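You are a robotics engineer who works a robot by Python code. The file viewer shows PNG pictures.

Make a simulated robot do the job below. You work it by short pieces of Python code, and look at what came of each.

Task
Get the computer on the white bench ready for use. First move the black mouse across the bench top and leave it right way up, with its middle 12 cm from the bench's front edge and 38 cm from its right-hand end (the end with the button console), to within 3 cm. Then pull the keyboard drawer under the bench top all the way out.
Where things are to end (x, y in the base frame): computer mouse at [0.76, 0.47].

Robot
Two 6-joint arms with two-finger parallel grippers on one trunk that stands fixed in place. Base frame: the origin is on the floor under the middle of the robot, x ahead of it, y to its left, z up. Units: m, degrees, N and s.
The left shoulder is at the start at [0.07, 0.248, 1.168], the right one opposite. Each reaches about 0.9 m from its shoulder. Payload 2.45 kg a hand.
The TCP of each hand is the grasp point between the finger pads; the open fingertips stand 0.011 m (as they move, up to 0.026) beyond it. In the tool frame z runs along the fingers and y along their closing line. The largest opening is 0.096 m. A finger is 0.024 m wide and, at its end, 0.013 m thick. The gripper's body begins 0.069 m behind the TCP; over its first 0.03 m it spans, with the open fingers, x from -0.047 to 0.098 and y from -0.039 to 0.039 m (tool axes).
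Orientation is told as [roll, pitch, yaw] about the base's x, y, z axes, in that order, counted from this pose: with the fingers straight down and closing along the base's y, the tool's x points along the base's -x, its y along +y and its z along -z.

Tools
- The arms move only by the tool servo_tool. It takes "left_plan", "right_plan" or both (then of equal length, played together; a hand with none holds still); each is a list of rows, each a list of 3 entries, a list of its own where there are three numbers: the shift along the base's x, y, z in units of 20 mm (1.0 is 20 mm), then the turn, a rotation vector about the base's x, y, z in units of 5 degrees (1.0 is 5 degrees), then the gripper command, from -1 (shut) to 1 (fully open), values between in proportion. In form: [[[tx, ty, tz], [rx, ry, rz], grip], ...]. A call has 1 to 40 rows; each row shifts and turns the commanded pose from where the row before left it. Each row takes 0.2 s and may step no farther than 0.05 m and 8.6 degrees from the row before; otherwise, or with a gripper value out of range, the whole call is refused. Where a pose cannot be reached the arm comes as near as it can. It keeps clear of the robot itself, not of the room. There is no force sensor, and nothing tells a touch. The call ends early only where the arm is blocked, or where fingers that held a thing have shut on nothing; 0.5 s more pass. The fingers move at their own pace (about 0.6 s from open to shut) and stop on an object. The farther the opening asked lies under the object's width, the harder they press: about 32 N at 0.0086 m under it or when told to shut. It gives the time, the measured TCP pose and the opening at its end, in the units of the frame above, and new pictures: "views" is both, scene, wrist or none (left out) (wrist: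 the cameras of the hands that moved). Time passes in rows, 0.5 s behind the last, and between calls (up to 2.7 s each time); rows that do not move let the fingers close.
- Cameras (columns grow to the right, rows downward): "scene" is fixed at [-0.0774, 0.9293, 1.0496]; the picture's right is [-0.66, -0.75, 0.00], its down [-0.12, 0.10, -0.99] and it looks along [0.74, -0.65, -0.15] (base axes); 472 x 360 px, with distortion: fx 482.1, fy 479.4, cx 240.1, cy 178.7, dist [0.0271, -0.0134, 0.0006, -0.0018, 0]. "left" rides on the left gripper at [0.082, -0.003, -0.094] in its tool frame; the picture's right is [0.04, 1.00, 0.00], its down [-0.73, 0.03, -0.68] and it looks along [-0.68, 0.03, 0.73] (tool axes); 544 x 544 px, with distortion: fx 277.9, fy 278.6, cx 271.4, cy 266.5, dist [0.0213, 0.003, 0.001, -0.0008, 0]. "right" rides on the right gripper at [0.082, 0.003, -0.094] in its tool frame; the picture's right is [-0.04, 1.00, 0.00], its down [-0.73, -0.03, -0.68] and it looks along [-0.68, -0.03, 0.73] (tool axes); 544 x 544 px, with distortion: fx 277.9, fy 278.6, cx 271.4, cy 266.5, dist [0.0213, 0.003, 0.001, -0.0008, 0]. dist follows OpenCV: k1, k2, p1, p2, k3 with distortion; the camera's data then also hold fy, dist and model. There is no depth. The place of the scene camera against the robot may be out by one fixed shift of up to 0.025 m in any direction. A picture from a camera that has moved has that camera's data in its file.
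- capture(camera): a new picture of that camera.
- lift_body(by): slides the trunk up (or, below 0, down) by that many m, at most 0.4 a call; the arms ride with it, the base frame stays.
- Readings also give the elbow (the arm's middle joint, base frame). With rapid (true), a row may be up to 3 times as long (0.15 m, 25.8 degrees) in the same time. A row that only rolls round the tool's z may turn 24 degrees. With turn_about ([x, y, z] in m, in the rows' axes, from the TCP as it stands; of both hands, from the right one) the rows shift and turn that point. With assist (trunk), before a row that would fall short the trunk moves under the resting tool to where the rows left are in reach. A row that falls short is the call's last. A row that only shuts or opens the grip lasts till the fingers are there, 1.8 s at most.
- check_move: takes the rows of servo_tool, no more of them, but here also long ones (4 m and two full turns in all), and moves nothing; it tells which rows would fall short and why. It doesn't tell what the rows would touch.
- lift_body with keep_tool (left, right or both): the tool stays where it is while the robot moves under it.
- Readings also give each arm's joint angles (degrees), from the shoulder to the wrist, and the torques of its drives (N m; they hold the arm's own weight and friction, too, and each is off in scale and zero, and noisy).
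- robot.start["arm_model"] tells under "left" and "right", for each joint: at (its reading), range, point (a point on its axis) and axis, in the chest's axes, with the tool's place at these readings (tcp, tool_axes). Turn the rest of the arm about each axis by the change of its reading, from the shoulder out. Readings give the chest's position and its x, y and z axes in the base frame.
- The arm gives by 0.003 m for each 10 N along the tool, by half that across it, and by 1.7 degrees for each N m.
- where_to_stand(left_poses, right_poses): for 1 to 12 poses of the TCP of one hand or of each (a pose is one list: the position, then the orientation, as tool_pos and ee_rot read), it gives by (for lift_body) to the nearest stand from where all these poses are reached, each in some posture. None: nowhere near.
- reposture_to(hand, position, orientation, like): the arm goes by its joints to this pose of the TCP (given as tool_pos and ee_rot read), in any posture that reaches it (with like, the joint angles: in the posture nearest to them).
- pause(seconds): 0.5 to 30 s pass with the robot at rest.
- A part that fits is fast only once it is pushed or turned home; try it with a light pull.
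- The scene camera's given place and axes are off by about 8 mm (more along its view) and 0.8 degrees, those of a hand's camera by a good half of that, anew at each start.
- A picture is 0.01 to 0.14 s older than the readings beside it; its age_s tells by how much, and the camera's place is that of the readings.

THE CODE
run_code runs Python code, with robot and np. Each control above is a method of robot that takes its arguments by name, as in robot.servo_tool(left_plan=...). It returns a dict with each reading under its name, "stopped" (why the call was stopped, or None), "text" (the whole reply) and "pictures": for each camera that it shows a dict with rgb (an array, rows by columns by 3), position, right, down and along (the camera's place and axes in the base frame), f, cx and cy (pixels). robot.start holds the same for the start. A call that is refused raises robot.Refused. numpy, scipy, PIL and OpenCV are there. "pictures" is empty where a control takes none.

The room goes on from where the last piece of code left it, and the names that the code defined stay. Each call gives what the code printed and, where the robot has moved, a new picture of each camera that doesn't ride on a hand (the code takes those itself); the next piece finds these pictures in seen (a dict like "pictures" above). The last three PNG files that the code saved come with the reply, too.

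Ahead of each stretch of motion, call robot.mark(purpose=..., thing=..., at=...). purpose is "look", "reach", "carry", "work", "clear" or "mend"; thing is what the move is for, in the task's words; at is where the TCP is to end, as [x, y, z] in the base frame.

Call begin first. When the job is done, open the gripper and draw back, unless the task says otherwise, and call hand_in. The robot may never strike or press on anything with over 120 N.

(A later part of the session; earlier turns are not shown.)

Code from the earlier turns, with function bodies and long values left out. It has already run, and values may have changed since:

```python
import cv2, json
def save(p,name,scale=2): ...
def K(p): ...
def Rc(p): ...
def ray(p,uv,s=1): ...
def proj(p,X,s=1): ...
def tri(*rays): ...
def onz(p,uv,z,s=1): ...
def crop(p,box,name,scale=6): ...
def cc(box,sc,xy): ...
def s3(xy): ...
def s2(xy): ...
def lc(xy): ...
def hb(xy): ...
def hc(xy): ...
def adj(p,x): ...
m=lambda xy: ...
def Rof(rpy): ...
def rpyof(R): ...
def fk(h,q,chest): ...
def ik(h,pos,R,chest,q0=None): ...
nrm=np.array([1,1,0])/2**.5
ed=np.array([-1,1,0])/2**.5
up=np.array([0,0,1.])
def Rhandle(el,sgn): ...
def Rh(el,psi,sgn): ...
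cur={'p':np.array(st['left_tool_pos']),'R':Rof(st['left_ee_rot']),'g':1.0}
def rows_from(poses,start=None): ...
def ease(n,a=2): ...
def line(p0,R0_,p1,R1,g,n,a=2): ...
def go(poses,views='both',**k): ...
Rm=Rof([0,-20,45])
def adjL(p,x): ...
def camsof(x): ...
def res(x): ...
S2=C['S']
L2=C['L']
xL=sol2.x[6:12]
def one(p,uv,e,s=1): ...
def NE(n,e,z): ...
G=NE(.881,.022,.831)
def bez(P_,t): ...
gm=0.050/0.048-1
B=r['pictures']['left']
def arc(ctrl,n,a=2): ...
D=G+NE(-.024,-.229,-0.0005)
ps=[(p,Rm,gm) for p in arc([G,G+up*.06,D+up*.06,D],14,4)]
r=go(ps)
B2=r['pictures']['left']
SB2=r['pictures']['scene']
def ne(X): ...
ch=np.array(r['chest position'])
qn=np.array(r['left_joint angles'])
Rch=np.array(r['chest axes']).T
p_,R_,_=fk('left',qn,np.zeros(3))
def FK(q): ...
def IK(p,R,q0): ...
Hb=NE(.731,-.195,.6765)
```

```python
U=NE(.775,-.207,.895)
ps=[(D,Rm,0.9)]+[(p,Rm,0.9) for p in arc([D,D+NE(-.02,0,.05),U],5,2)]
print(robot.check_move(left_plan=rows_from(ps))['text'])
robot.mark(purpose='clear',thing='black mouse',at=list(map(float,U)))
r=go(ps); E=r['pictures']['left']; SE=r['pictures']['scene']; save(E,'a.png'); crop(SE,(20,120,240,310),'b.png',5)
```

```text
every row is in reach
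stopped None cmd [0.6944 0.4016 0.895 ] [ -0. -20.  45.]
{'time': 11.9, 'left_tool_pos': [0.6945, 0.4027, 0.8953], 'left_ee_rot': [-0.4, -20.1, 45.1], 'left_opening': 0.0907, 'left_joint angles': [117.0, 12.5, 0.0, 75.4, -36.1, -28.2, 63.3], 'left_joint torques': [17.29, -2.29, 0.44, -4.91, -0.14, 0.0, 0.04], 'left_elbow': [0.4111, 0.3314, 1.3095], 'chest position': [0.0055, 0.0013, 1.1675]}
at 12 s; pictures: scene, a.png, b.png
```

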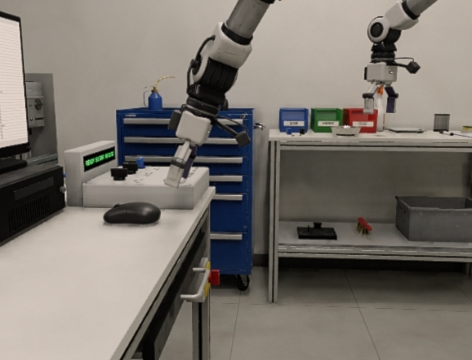

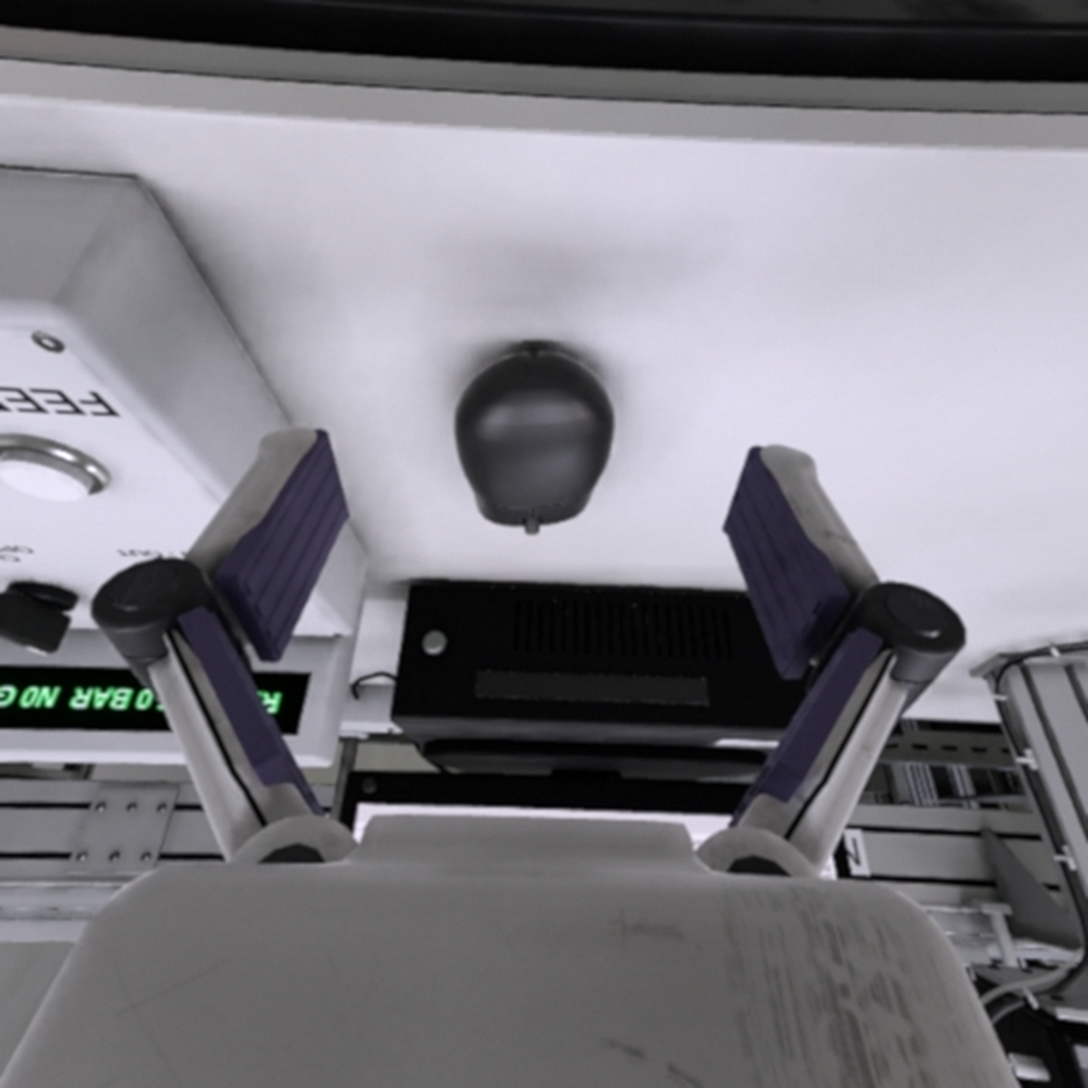

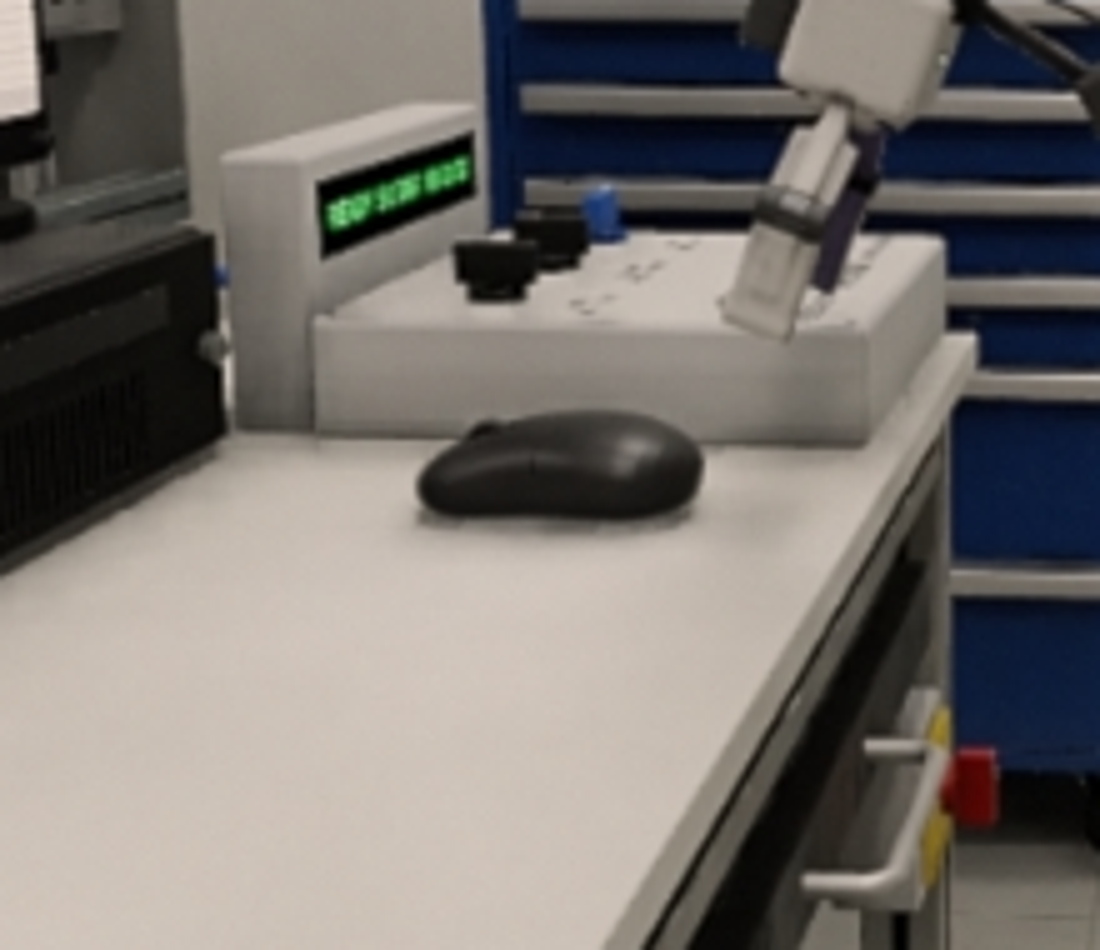

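```python
E2=adjL(E,xL)
for n,uv,z in [('edge',(540,130),.801),('edge2',(1000,149),.801),('rear',(535,349),.808),('l',(455,425),.815),('r',(614,425),.815),('cbot',(135,176),.801)]: print(n,ne(onz(E2,uv,z,2)))
for xy in [(417,487),(704,465)]: print(one(S2,cc((20,120),5,xy),-.207))
Rg=Rh(28,33,-1); Hb=NE(.7335,-.19,.6765); Gh=Hb-0.0105*Rg[:,2]; PRE=Gh-0.055*Rg[:,2]
qa,_=IK(cur['p'],cur['R'],np.array(r['left_joint angles'])); qb,e=IK(PRE,Rg,np.array([80,12,0,78,-1,62,108.])); print(qa,qb,e)
def hull(op):
    h=op/2
    pts=[[x,s*y,z] for x in(-.012,.012) for s in(1,-1) for y,z in((h,.026),(h+.013,.026),(h+.028,-.03))]
    pts+=[[x,y,z] for x in(-.047,.047) for y in(-.045,.045) for z in(-.069,-.13,-.2)]+[[x,y,z] for x in(.07,.115) for y in(-.02,.02) for z in(-.08,-.125)]
    return np.array(pts)
boxes=[([.7514,-.59,.62],[1.4,.8,.801]),([.768,-.58,.8],[1.05,-.318,.89]),([.729,-.29,.672],[.77,-.14,.681])]
def clear(p,R,op):
    W=hull(op)@R.T+p; W=np.c_[W@nrm,W@ed,W[:,2]]
    return min(np.linalg.norm(np.maximum(0,np.maximum(np.array(lo)-W,W-np.array(hi))),axis=1).min() for lo,hi in boxes)
qm_=(qa+qb)/2+np.array([7,-3,0,14,5,0,0])
N=17; gh=0.024/0.048-1
ps=[];
for i,t in enumerate(ease(N,2)):
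    q=bez([qa,qm_,qb],t); p,R,_=FK(q); g=0.9+(gh-0.9)*min(1,(i+1)/12); ps.append((p,R,g))
    print(ne(p),np.round(q),round(clear(p,R,(g+1)*.048),3))
ps[-1]=(PRE,Rg,gh)
rw=rows_from(ps); print(max(np.linalg.norm(x[0]) for x in rw)*.02,max(np.linalg.norm(x[1]) for x in rw)*5)
c=robot.check_move(left_plan=rows_from(ps+[(Gh,Rg,gh)]+[(Gh-d*nrm,Rg,gh) for d in np.arange(.05,.41,.025)])); print(c)
```

```text
edge [ 0.7483 -0.2081  0.801 ]
edge2 [ 0.7485 -0.0959  0.801 ]
rear [ 0.812 -0.208  0.808]
l [ 0.8463 -0.2384  0.815 ]
r [ 0.842  -0.1768  0.815 ]
cbot [ 0.7655 -0.3153  0.801 ]
[ 0.9263 -0.207   0.8087]
[ 0.813  -0.207   0.8193]
[115.8195  11.9467   0.      73.5459 -34.6085 -29.1431  62.1071] [ 83.5119  14.4581   0.      93.1897  -6.0254  76.4224 106.7914] 7.667737234494878e-15
[ 0.7695 -0.2105  0.8864] [115.  12.   0.  75. -34. -27.  63.] 0.048
[ 0.7587 -0.2169  0.87  ] [115.  12.   0.  77. -32. -22.  65.] 0.036
[ 0.7435 -0.225   0.8474] [113.  12.   0.  79. -30. -15.  68.] 0.016
[ 0.7299 -0.2312  0.827 ] [112.  11.   0.  82. -27.  -8.  71.] 0.007
[ 0.7181 -0.2356  0.8087] [110.  11.   0.  84. -25.  -1.  74.] 0.005
[ 0.7082 -0.2382  0.7922] [108.  11.   0.  86. -23.   6.  77.] 0.012
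[ 0.7003 -0.2388  0.7774] [106.  12.   0.  88. -21.  13.  80.] 0.019
[ 0.6942 -0.2374  0.7642] [104.  12.   0.  90. -19.  20.  83.] 0.023
[ 0.69   -0.2341  0.7523] [102.  12.   0.  91. -17.  27.  86.] 0.027
[ 0.6872 -0.2287  0.7416] [100.  12.   0.  92. -15.  34.  89.] 0.029
[ 0.6857 -0.2212  0.7322] [ 97.  12.   0.  93. -13.  41.  92.] 0.03
[ 0.6851 -0.2118  0.7239] [ 95.  13.   0.  93. -12.  48.  95.] 0.031
[ 0.6851 -0.2003  0.7168] [ 92.  13.   0.  94. -10.  55.  98.] 0.029
[ 0.6854 -0.1868  0.7108] [ 89.  13.   0.  94.  -9.  62. 101.] 0.027
[ 0.6855 -0.1715  0.7059] [ 87.  14.   0.  94.  -7.  69. 104.] 0.025
[ 0.6852 -0.1602  0.7034] [ 85.  14.   0.  93.  -6.  74. 106.] 0.023
[ 0.685  -0.1543  0.7023] [ 84.  14.   0.  93.  -6.  76. 107.] 0.023
0.028392544616732792 6.3269156952098395
{'stopped': None, 'text': 'left hand would fall short: row 30, 31, 32, 33 (row 30: joint 2 at its end (1 is at the shoulder); short by 0.006 m and 0.0 degrees; no clear posture reaches the last pose from here; it does with the tool turned by [-12.0, 13.0, -24.0] degrees about the base axes; with assist the robot looks for a place from which the rows are in reach)', 'left hand would fall short': 'row 30, 31, 32, 33 (row 30: joint 2 at its end (1 is at the shoulder); short by 0.006 m and 0.0 degrees; no clear posture reaches the last pose from here; it does with the tool turned by [-12.0, 13.0, -24.0] degrees about the base axes; with assist the robot looks for a place from which the rows are in reach)', 'pictures': {}}
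at 12 s; pictures: scene
```

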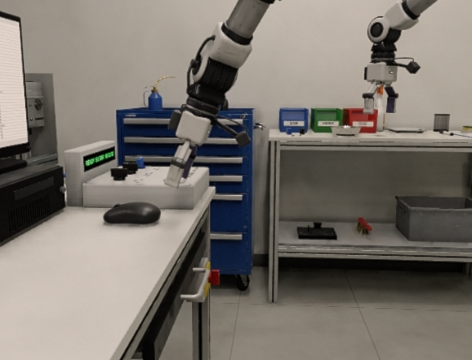

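```python
c1=qa+(qb-qa)/3+np.array([17,-4,0,30,3,0,0]); c2=qa+2*(qb-qa)/3+np.array([4,0,0,16,3,0,0])
N=15; ps=[]; cl=[]
for i,t in enumerate(ease(N,2)):
    q=bez([qa,c1,c2,qb],t); p,R,_=FK(q); g=0.9+(gh-0.9)*min(1,(i+1)/10); ps.append((p,R,g)); cl.append(clear(p,R,(g+1)*.048))
    print(ne(p),np.round(q),round(cl[-1],3))
ps[-1]=(PRE,Rg,gh)
rw=rows_from(ps); mt=max(np.linalg.norm(x[1]) for x in rw)*5; print(max(np.linalg.norm(x[0]) for x in rw)*.02,mt)
c=robot.check_move(left_plan=rw); print(c['text'])
if min(cl[:9])>0.028 and min(cl)>0.02 and mt<8.5 and 'every row' in c['text']:
    robot.mark(purpose='reach',thing='keyboard drawer handle',at=list(map(float,Gh)))
    r=go(ps); F=r['pictures']['left']; SF=r['pictures']['scene']; save(F,'a.png'); crop(SF,(140,190,320,340),'b.png',6)
```

```text
[ 0.7619 -0.2095  0.8875] [116.  12.   0.  76. -34. -26.  63.] 0.051
[ 0.7373 -0.2132  0.8728] [117.  11.   0.  81. -32. -21.  66.] 0.044
[ 0.7053 -0.2164  0.8518] [117.  11.   0.  87. -29. -13.  69.] 0.038
[ 0.6799 -0.2177  0.8316] [116.  11.   0.  92. -26.  -5.  72.] 0.05
[ 0.6613 -0.2178  0.8123] [114.  11.   0.  96. -24.   3.  76.] 0.062
[ 0.6491 -0.2166  0.7936] [112.  11.   0.  99. -21.  11.  79.] 0.072
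[ 0.6429 -0.2142  0.7755] [109.  11.   0. 100. -19.  20.  83.] 0.076
[ 0.6419 -0.2103  0.7582] [106.  12.   0. 101. -17.  28.  86.] 0.076
[ 0.6451 -0.2045  0.742 ] [102.  12.   0. 101. -15.  36.  90.] 0.072
[ 0.6514 -0.1968  0.7276] [ 99.  13.   0. 100. -13.  44.  93.] 0.061
[ 0.6597 -0.1874  0.7158] [ 95.  13.   0.  99. -11.  52.  96.] 0.048
[ 0.6688 -0.1767  0.7071] [ 91.  14.   0.  97.  -9.  60. 100.] 0.036
[ 0.6776 -0.1654  0.7024] [ 87.  14.   0.  95.  -8.  68. 103.] 0.027
[ 0.6827 -0.1579  0.7018] [ 85.  14.   0.  94.  -7.  74. 106.] 0.023
[ 0.685  -0.1543  0.7023] [ 84.  14.   0.  93.  -6.  76. 107.] 0.023
0.03838942375599659 7.68314553594771
every row is in reach
stopped None cmd [0.5935 0.3752 0.7023] [-65.9665  14.8146 105.1703]
{'time': 15.4, 'left_tool_pos': [0.5938, 0.3755, 0.7034], 'left_ee_rot': [-65.6, 15.0, 105.5], 'left_opening': 0.0237, 'left_joint angles': [84.0, 14.8, 0.0, 94.5, -6.3, 77.2, 106.9], 'left_joint torques': [13.96, 0.85, 0.46, -0.38, -0.01, 1.05, 0.07], 'left_elbow': [0.4277, 0.3444, 1.0988], 'chest position': [0.0052, 0.0014, 1.1675]}
at 15 s; pictures: scene, a.png, b.png
```

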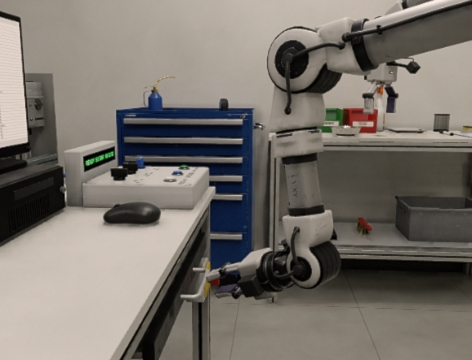

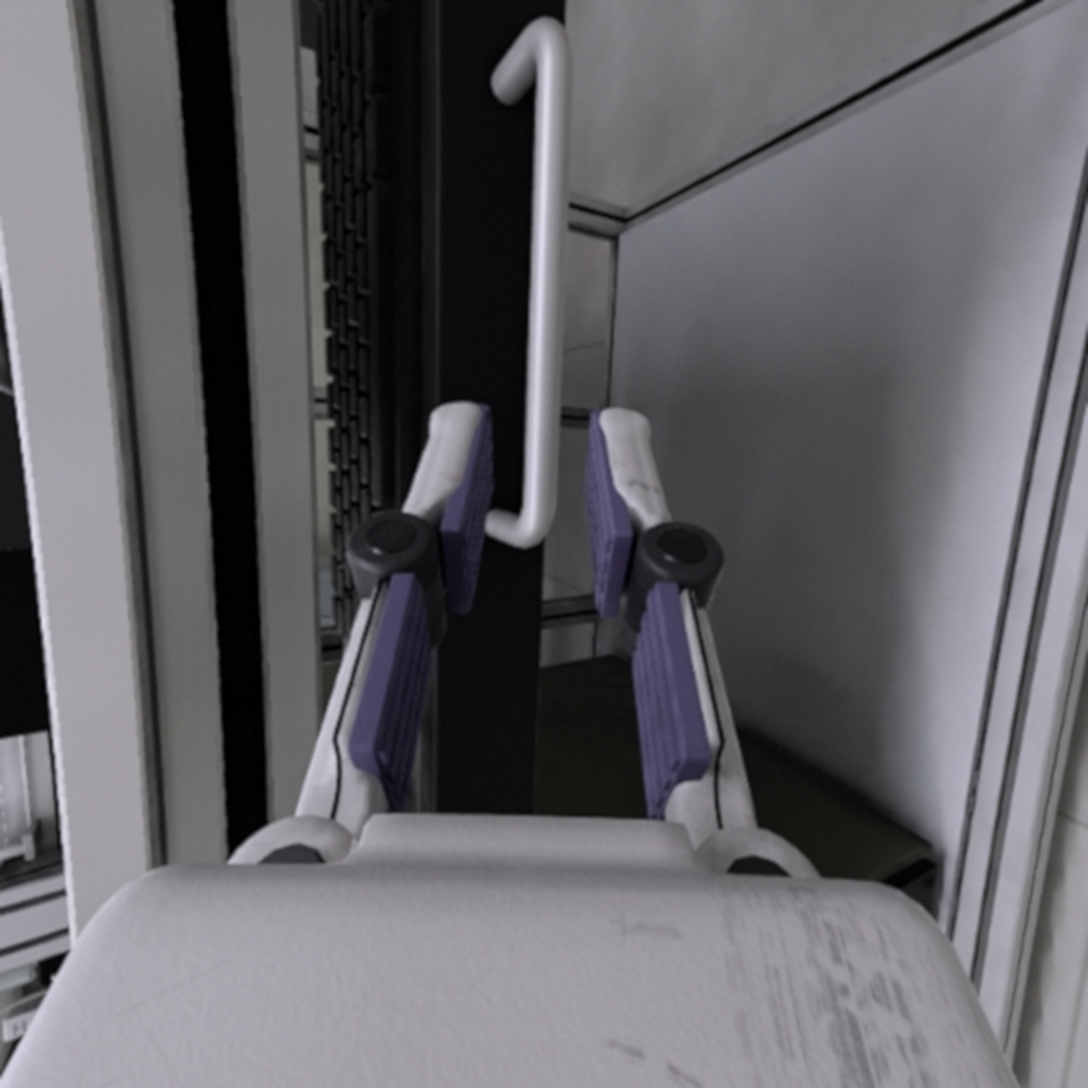

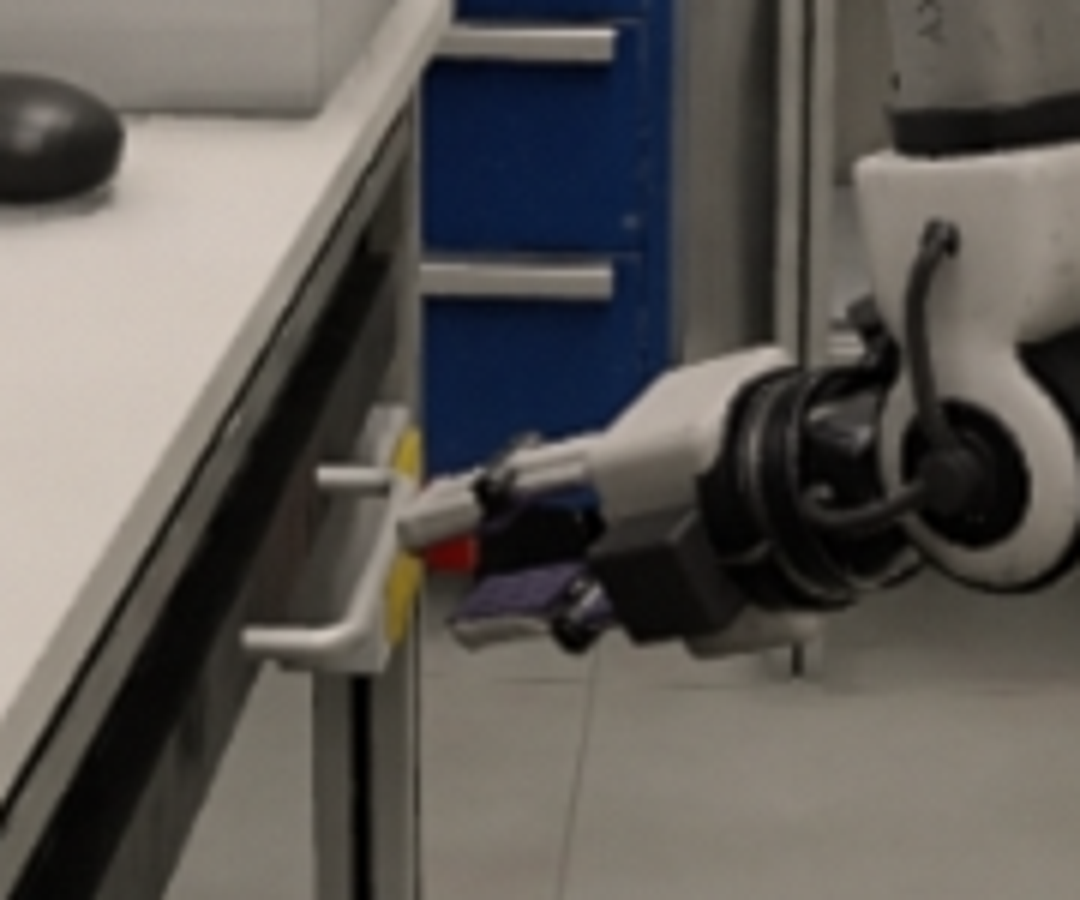

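```python
F2=adjL(F,xL)
X,e=tri(ray(F2,(504,90),2),ray(L2,hc((285,840))),ray(S2,hb((302,697)))); print('far post',ne(X),e)
X,e=tri(ray(F2,(548,34),2),ray(L2,hc((223,735))),ray(S2,hb((403,700)))); print('far bend',ne(X),e)
X,e=tri(ray(F2,(532,531),2),ray(L2,hc((818,160))),ray(S2,hb((325,883)))); print('near bend',ne(X),e)
print(proj(F2,[NE(.7335,e,.6765) for e in(-.27,-.23,-.19,-.16)],2))
tp=np.array(r['left_tool_pos']);Rt=Rof(r['left_ee_rot']); print(Rt.T@(Hb-tp))
```

```text
far post [ 0.7652 -0.2824  0.6757] [np.float64(0.0026509925052955515), np.float64(0.0015299574150540618), np.float64(0.0016624266835997817)]
far bend [ 0.7356 -0.2808  0.6765] [np.float64(0.001973283392200132), np.float64(0.002509897343852594), np.float64(0.002604025742203625)]
near bend [ 0.7355 -0.1445  0.676 ] [np.float64(0.0019407521788138411), np.float64(0.001125498886532383), np.float64(0.0012829802201285152)]
[[545.7498  68.5191]
 [540.2477 230.7315]
 [535.1933 376.6092]
 [531.6369 477.5668]]
[0.0001 0.0008 0.0656]
at 15 s; pictures: none, as the robot has not moved
```

```python
Gh2=cur['p']+Rt@np.array([0,0.0025,0.056])
ps=line(cur['p'],Rg,Gh2,Rg,gh,5,2)+[(Gh2,Rg,gh),(Gh2,Rg,-1)]
robot.mark(purpose='reach',thing='keyboard drawer handle',at=list(map(float,Gh2)))
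r=go(ps); Gp=r['pictures']['left']; SG=r['pictures']['scene']; save(Gp,'a.png'); crop(SG,(140,190,320,340),'b.png',6); rG=r; print(ne(np.array(r['left_tool_pos'])))
```

```text
stopped None cmd [0.6434 0.3823 0.6777] [-65.9665  14.8146 105.1703]
{'time': 17.6, 'left_tool_pos': [0.6426, 0.3819, 0.6794], 'left_ee_rot': [-66.1, 15.0, 105.3], 'left_opening': 0.0094, 'left_joint angles': [80.2, 13.2, 0.0, 80.6, -5.2, 67.5, 108.7], 'left_joint torques': [13.07, 0.69, 0.5, -0.18, -0.21, 0.09, 0.06], 'left_elbow': [0.4254, 0.3355, 1.0768], 'chest position': [0.0039, -0.0, 1.1674]}
[ 0.7244 -0.1843  0.6794]
at 18 s; pictures: scene, a.png, b.png
```

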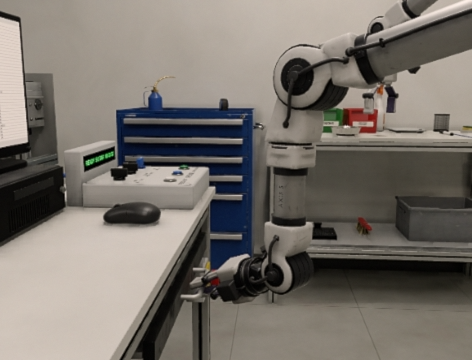

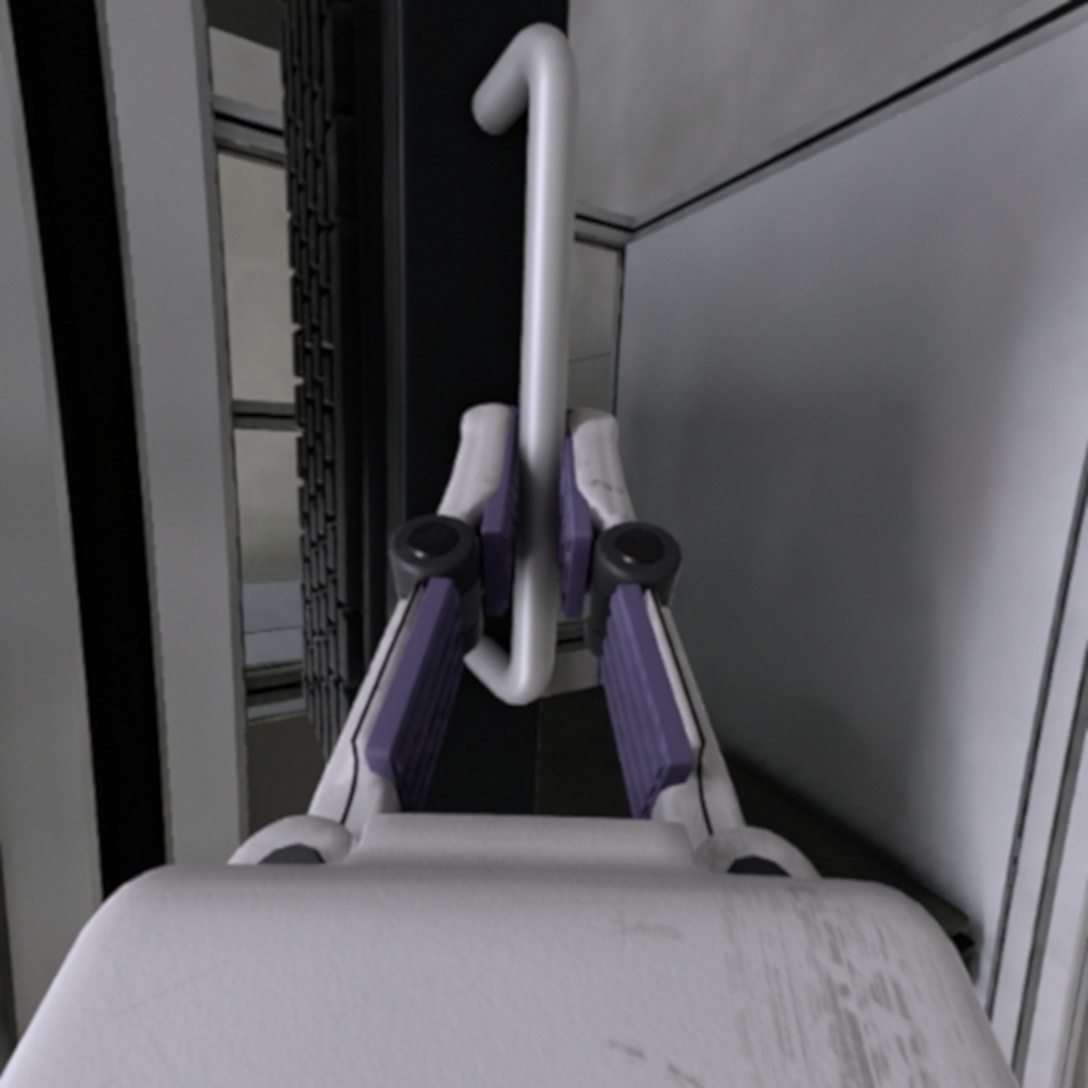

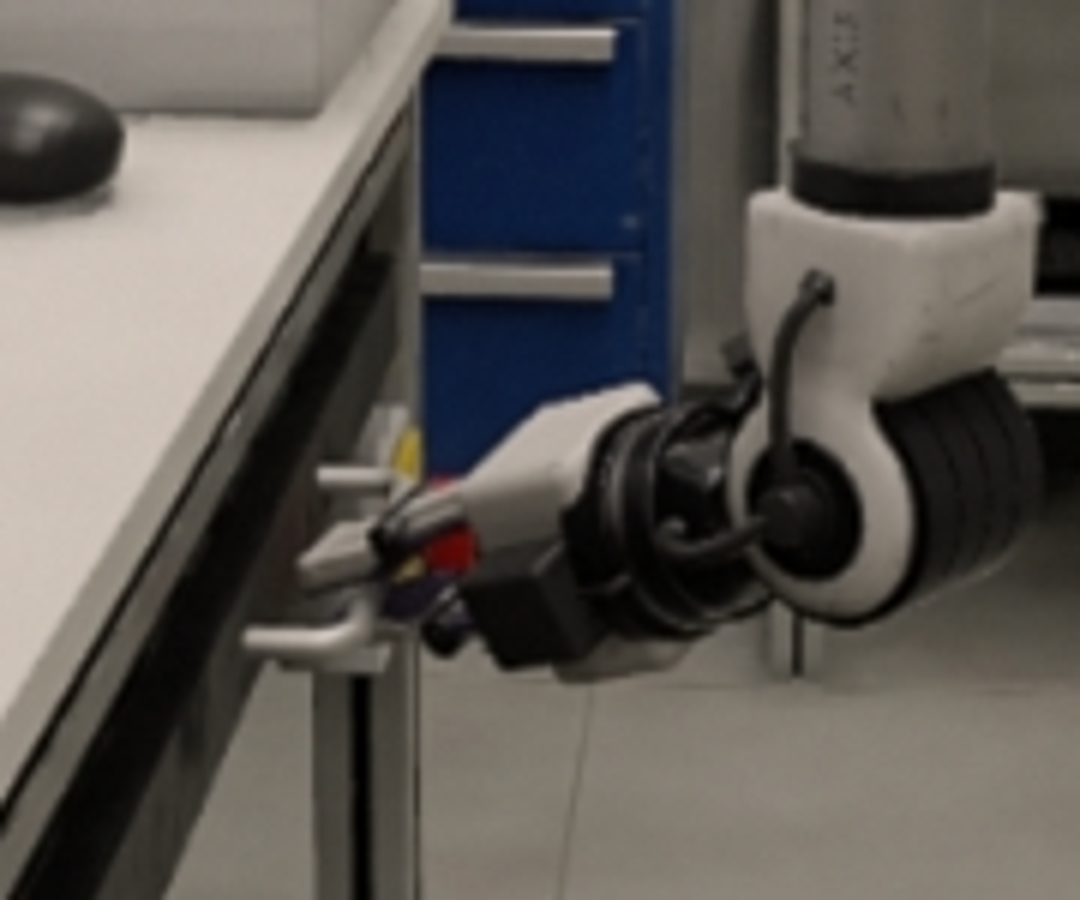

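```python
ps=line(Gh2,Rg,Gh2-0.17*nrm,Rg,-1,12,3)
robot.mark(purpose='work',thing='keyboard drawer',at=list(map(float,Gh2-0.25*nrm)))
r=go(ps); H1=r['pictures']['left']; SH1=r['pictures']['scene']; save(H1,'a.png'); save(SH1,'b.png',3); print(ne(np.array(r['left_tool_pos'])),ne(cur['p']))
save(robot.capture(camera='right')['pictures']['right'],'c.png')
```

```text
stopped None cmd [0.5232 0.262  0.6777] [-65.9665  14.8146 105.1703]
{'time': 20.4, 'left_tool_pos': [0.5239, 0.2612, 0.6798], 'left_ee_rot': [-66.1, 14.9, 105.5], 'left_opening': 0.0094, 'left_joint angles': [78.1, -2.8, 0.0, 102.2, 11.0, 90.9, 110.5], 'left_joint torques': [11.94, -2.05, 0.4, 1.42, -0.45, 0.23, -0.02], 'left_elbow': [0.4316, 0.2292, 1.0604], 'chest position': [0.0037, -0.0002, 1.1674]}
[ 0.5551 -0.1858  0.6798] [ 0.5552 -0.1847  0.6777]
at 20 s; pictures: scene, a.png, b.png, c.png
```

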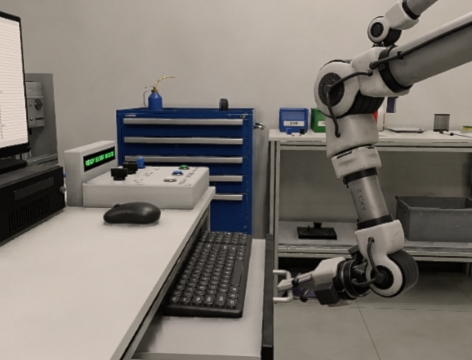

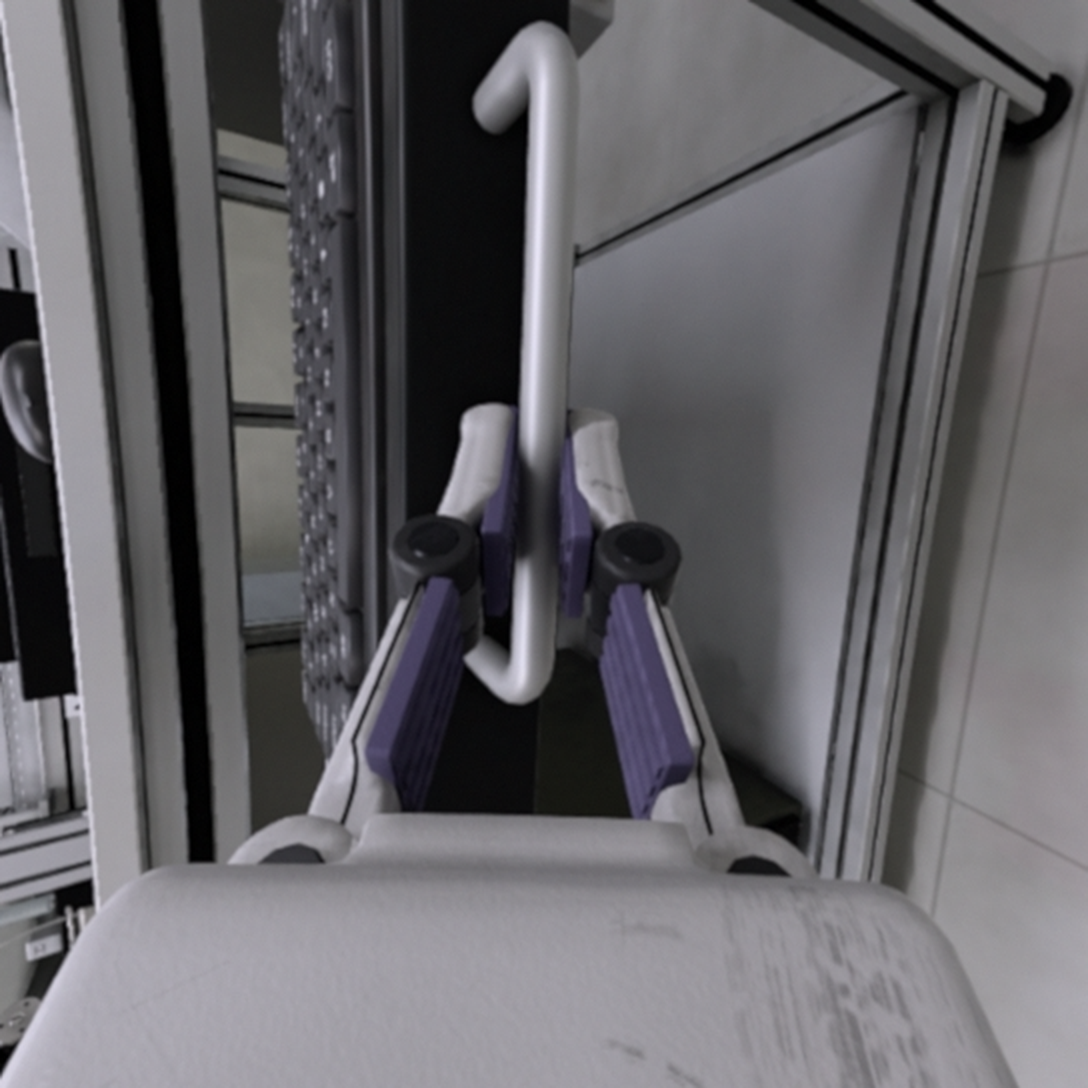

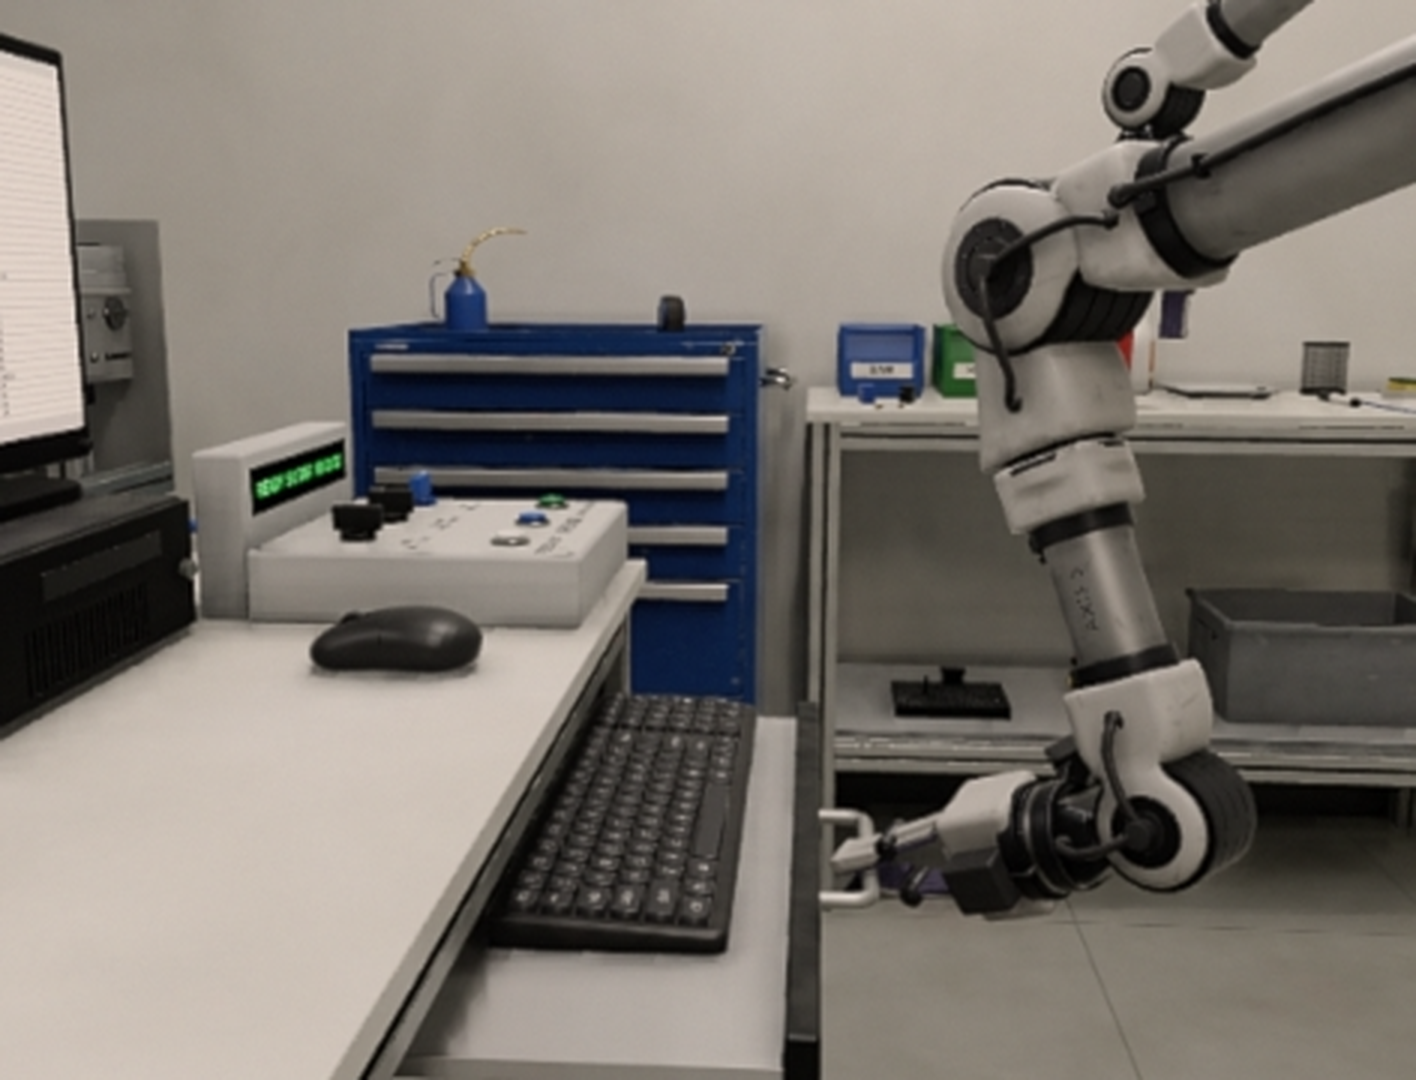

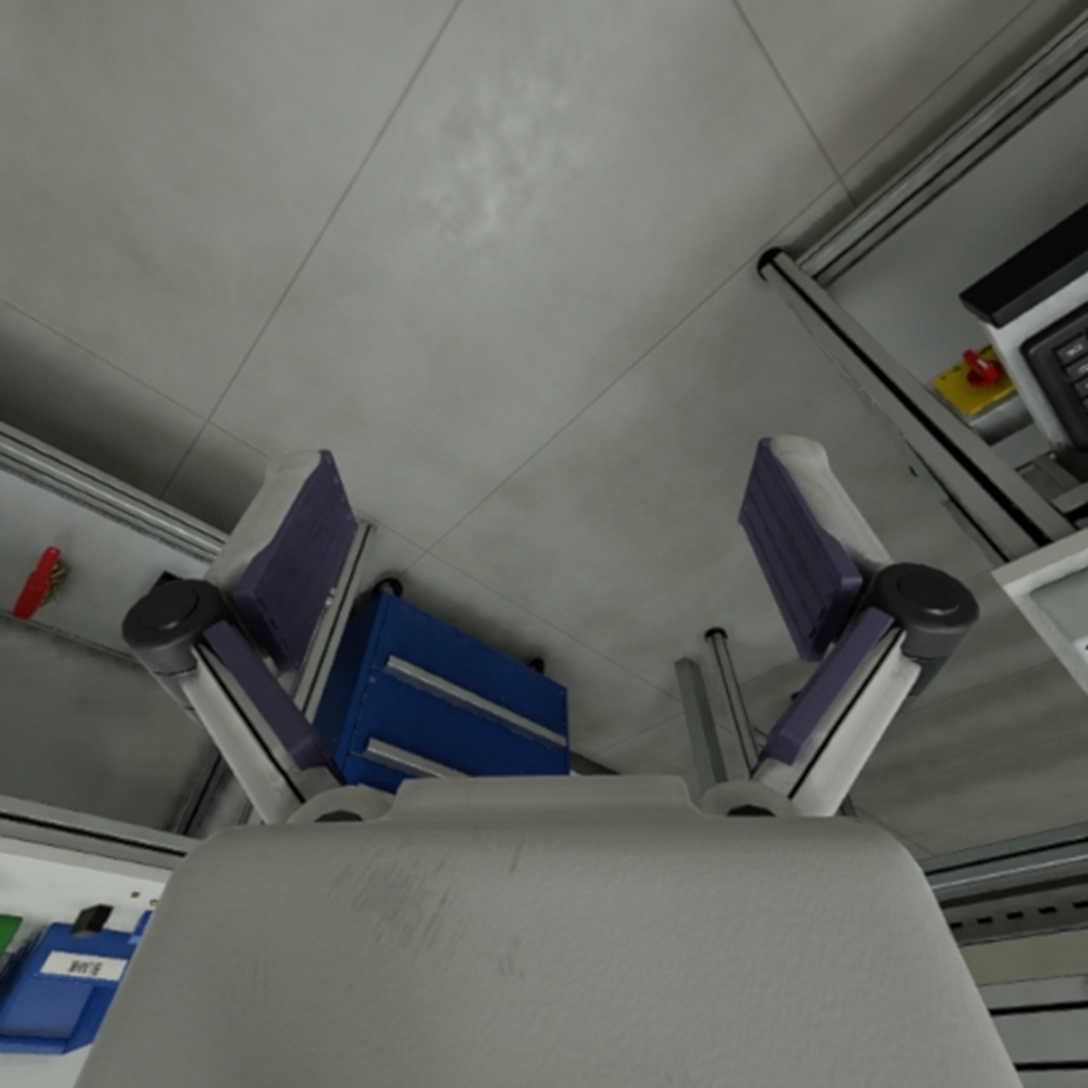

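```python
def slip(p):
    a=cv2.cvtColor(Gp['rgb'],cv2.COLOR_RGB2GRAY); b=cv2.cvtColor(p['rgb'],cv2.COLOR_RGB2GRAY)
    T=a[325:360,238:272]; M=cv2.matchTemplate(b[270:380,228:285],T,cv2.TM_CCOEFF_NORMED); _,mx,_,loc=cv2.minMaxLoc(M)
    return loc[0]-10,loc[1]-55,round(mx,2)
print(slip(H1))
for d in (0.19,0.21,0.23,0.25,0.268,0.288,0.306):
    ps=line(cur['p'],Rg,Gh2-d*nrm,Rg,-1,2,0)
    r=go(ps); tp=np.array(r['left_tool_pos']); lag=(tp-cur['p'])@nrm; s=slip(r['pictures']['left'])
    print(d,'lag',round(lag,4),'slip',s,ne(tp))
    if r['stopped'] or lag>0.0025 or abs(s[1])>=3 or s[2]<0.7: break
H2=r['pictures']['left']; SH2=r['pictures']['scene']; save(H2,'a.png'); save(SH2,'b.png',3)
```

```text
(-1, -1, 0.99)
stopped None cmd [0.509  0.2479 0.6777] [-65.9665  14.8146 105.1703]
{'time': 21.2, 'left_tool_pos': [0.5084, 0.2482, 0.6808], 'left_ee_rot': [-66.1, 15.0, 105.5], 'left_opening': 0.0094, 'left_joint angles': [77.3, -5.2, 0.0, 103.7, 13.4, 93.0, 111.5], 'left_joint torques': [10.07, -0.63, 0.48, 1.8, -0.53, -0.34, -0.09], 'left_elbow': [0.4278, 0.2143, 1.0571], 'chest position': [0.0035, 0.0004, 1.1679]}
0.19 lag -0.0002 slip (-1, -1, 0.99) [ 0.535  -0.184   0.6808]
stopped None cmd [0.4949 0.2338 0.6777] [-65.9665  14.8146 105.1703]
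{'time': 22.0, 'left_tool_pos': [0.4951, 0.2339, 0.6793], 'left_ee_rot': [-66.1, 15.0, 105.5], 'left_opening': 0.0094, 'left_joint angles': [76.5, -7.9, 0.0, 105.1, 16.1, 95.0, 112.6], 'left_joint torques': [10.05, -1.09, 0.49, 2.19, -0.51, -0.29, -0.1], 'left_elbow': [0.4239, 0.1955, 1.0527], 'chest position': [0.0034, 0.0007, 1.1679]}
0.21 lag 0.0002 slip (-1, -1, 0.99) [ 0.5155 -0.1847  0.6793]
stopped None cmd [0.4808 0.2196 0.6777] [-65.9665  14.8146 105.1703]
{'time': 22.9, 'left_tool_pos': [0.4804, 0.2187, 0.68], 'left_ee_rot': [-66.1, 15.0, 105.5], 'left_opening': 0.0094, 'left_joint angles': [75.7, -10.6, 0.0, 106.2, 18.9, 96.7, 113.9], 'left_joint torques': [9.86, -1.08, 0.51, 1.82, -0.51, -0.23, -0.08], 'left_elbow': [0.4214, 0.1787, 1.0466], 'chest position': [0.0033, 0.0004, 1.1678]}
0.23 lag -0.0009 slip (-1, -1, 0.99) [ 0.4943 -0.185   0.68  ]
stopped None cmd [0.4666 0.2055 0.6777] [-65.9665  14.8146 105.1703]
{'time': 23.7, 'left_tool_pos': [0.4734, 0.2121, 0.681], 'left_ee_rot': [-66.3, 14.8, 105.9], 'left_opening': 0.0094, 'left_joint angles': [75.3, -12.9, 0.0, 106.8, 21.9, 97.6, 114.7], 'left_joint torques': [3.83, -11.8, 0.54, 5.19, -2.81, -1.41, 0.06], 'left_elbow': [0.4173, 0.1658, 1.0437], 'chest position': [0.0067, 0.0028, 1.1677]}
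0.25 lag 0.0095 slip (-1, -2, 0.99) [ 0.4847 -0.1848  0.681 ]
at 24 s; pictures: scene, a.png, b.png
```

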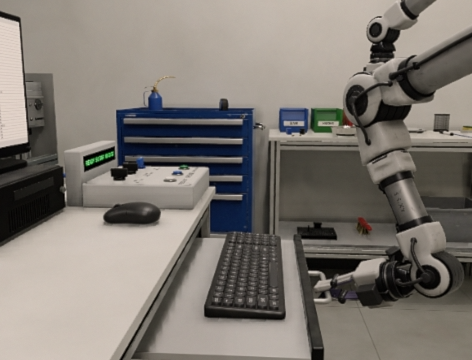

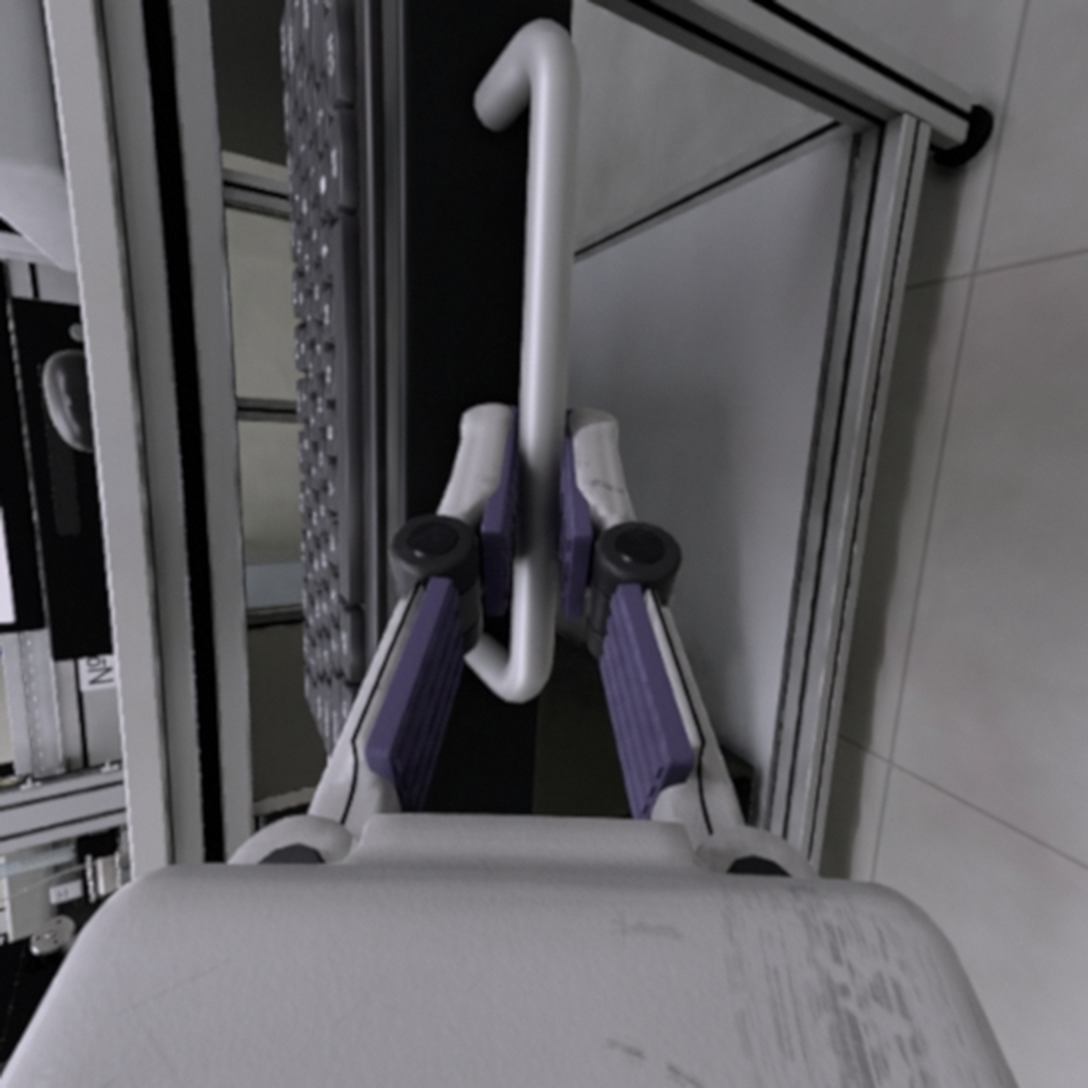

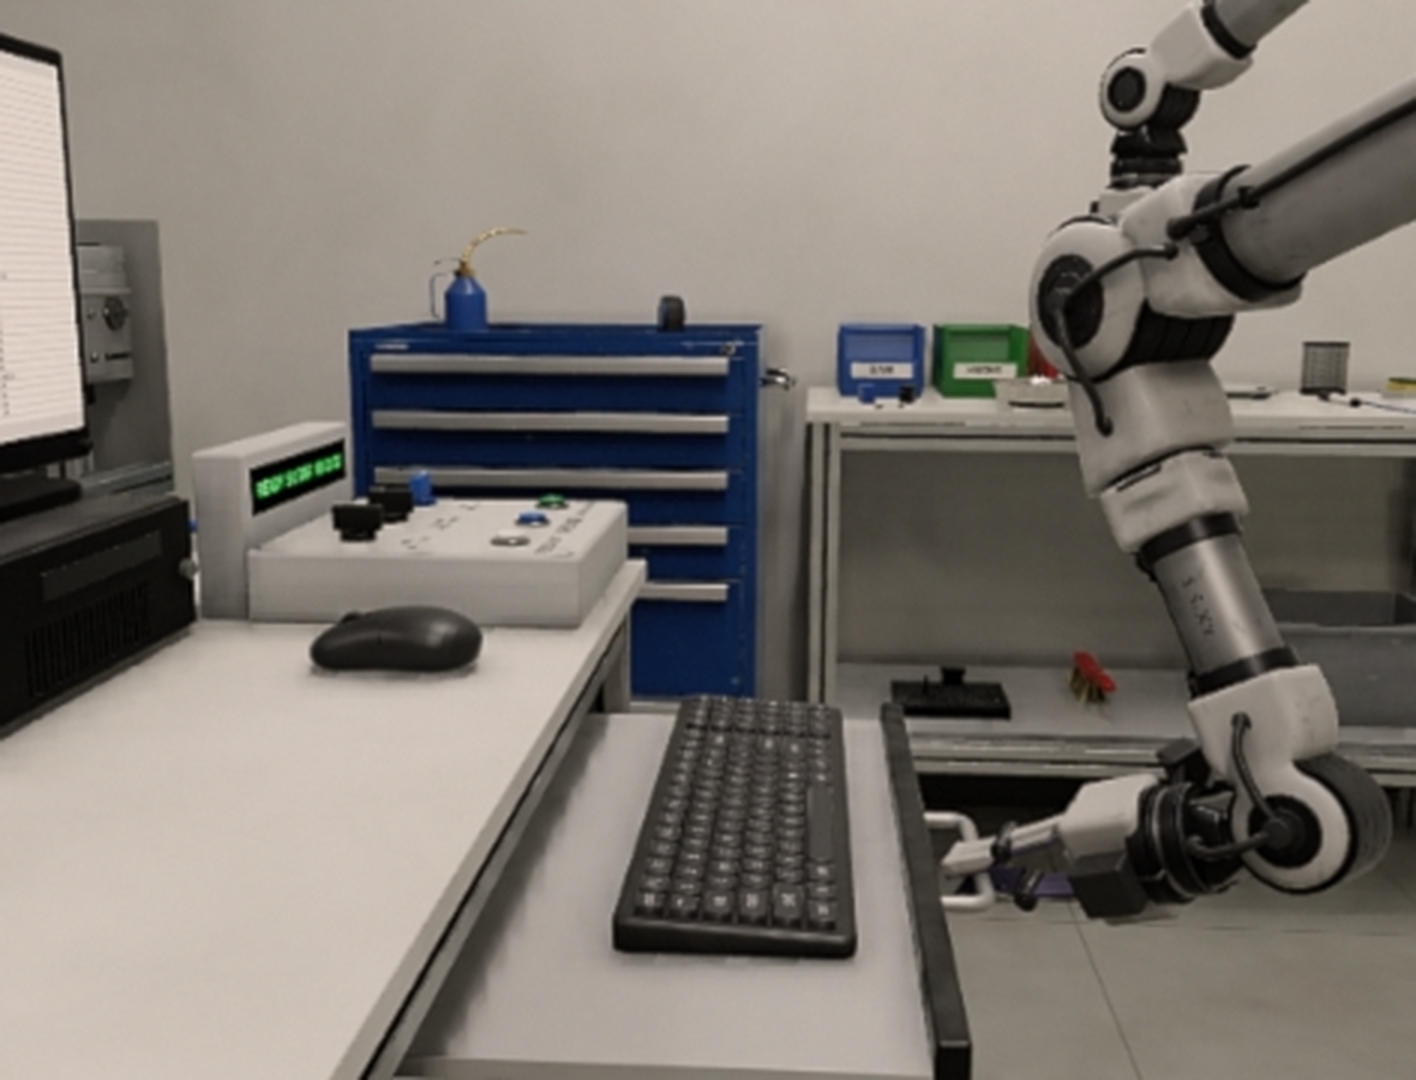

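```python
g1=0.03/0.048-1; p0=cur['p']; z=Rg[:,2]
END=p0-0.08*z+0.04*up
pts=arc([p0,p0-0.06*z,END],7,2)
ps=[(p0,Rg,g1)]+[(p,Rg,g) for p,g in zip(pts,[g1,g1,g1,0,0.5,1,1])]
c=robot.check_move(left_plan=rows_from(ps)); print(c['text'])
if 'every row' in c['text']:
    robot.mark(purpose='clear',thing='keyboard drawer',at=list(map(float,END)))
    r=go(ps); Z=r['pictures']['left']; SZ=r['pictures']['scene']; save(Z,'a.png'); save(SZ,'b.png',3)
    a=cv2.cvtColor(SH2['rgb'],cv2.COLOR_RGB2GRAY).astype(np.float32); b=cv2.cvtColor(SZ['rgb'],cv2.COLOR_RGB2GRAY).astype(np.float32)
    print('drawer shift px',cv2.phaseCorrelate(a[240:336,196:300],b[240:336,196:300]))
```

```text
every row is in reach
stopped None cmd [0.3939 0.1944 0.7492] [-65.9665  14.8146 105.1703]
{'time': 26.6, 'left_tool_pos': [0.3944, 0.1949, 0.7506], 'left_ee_rot': [-65.9, 14.8, 105.4], 'left_opening': 0.0959, 'left_joint angles': [78.0, -22.5, 0.0, 126.2, 32.4, 110.0, 126.9], 'left_joint torques': [10.05, -0.2, 0.5, 3.37, 0.18, 0.97, 0.03], 'left_elbow': [0.401, 0.102, 1.0633], 'chest position': [0.0047, -0.0006, 1.1661]}
drawer shift px ((-0.004781519411046986, -0.026810174701360268), 1.002573490326787)
at 27 s; pictures: scene, a.png, b.png
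```

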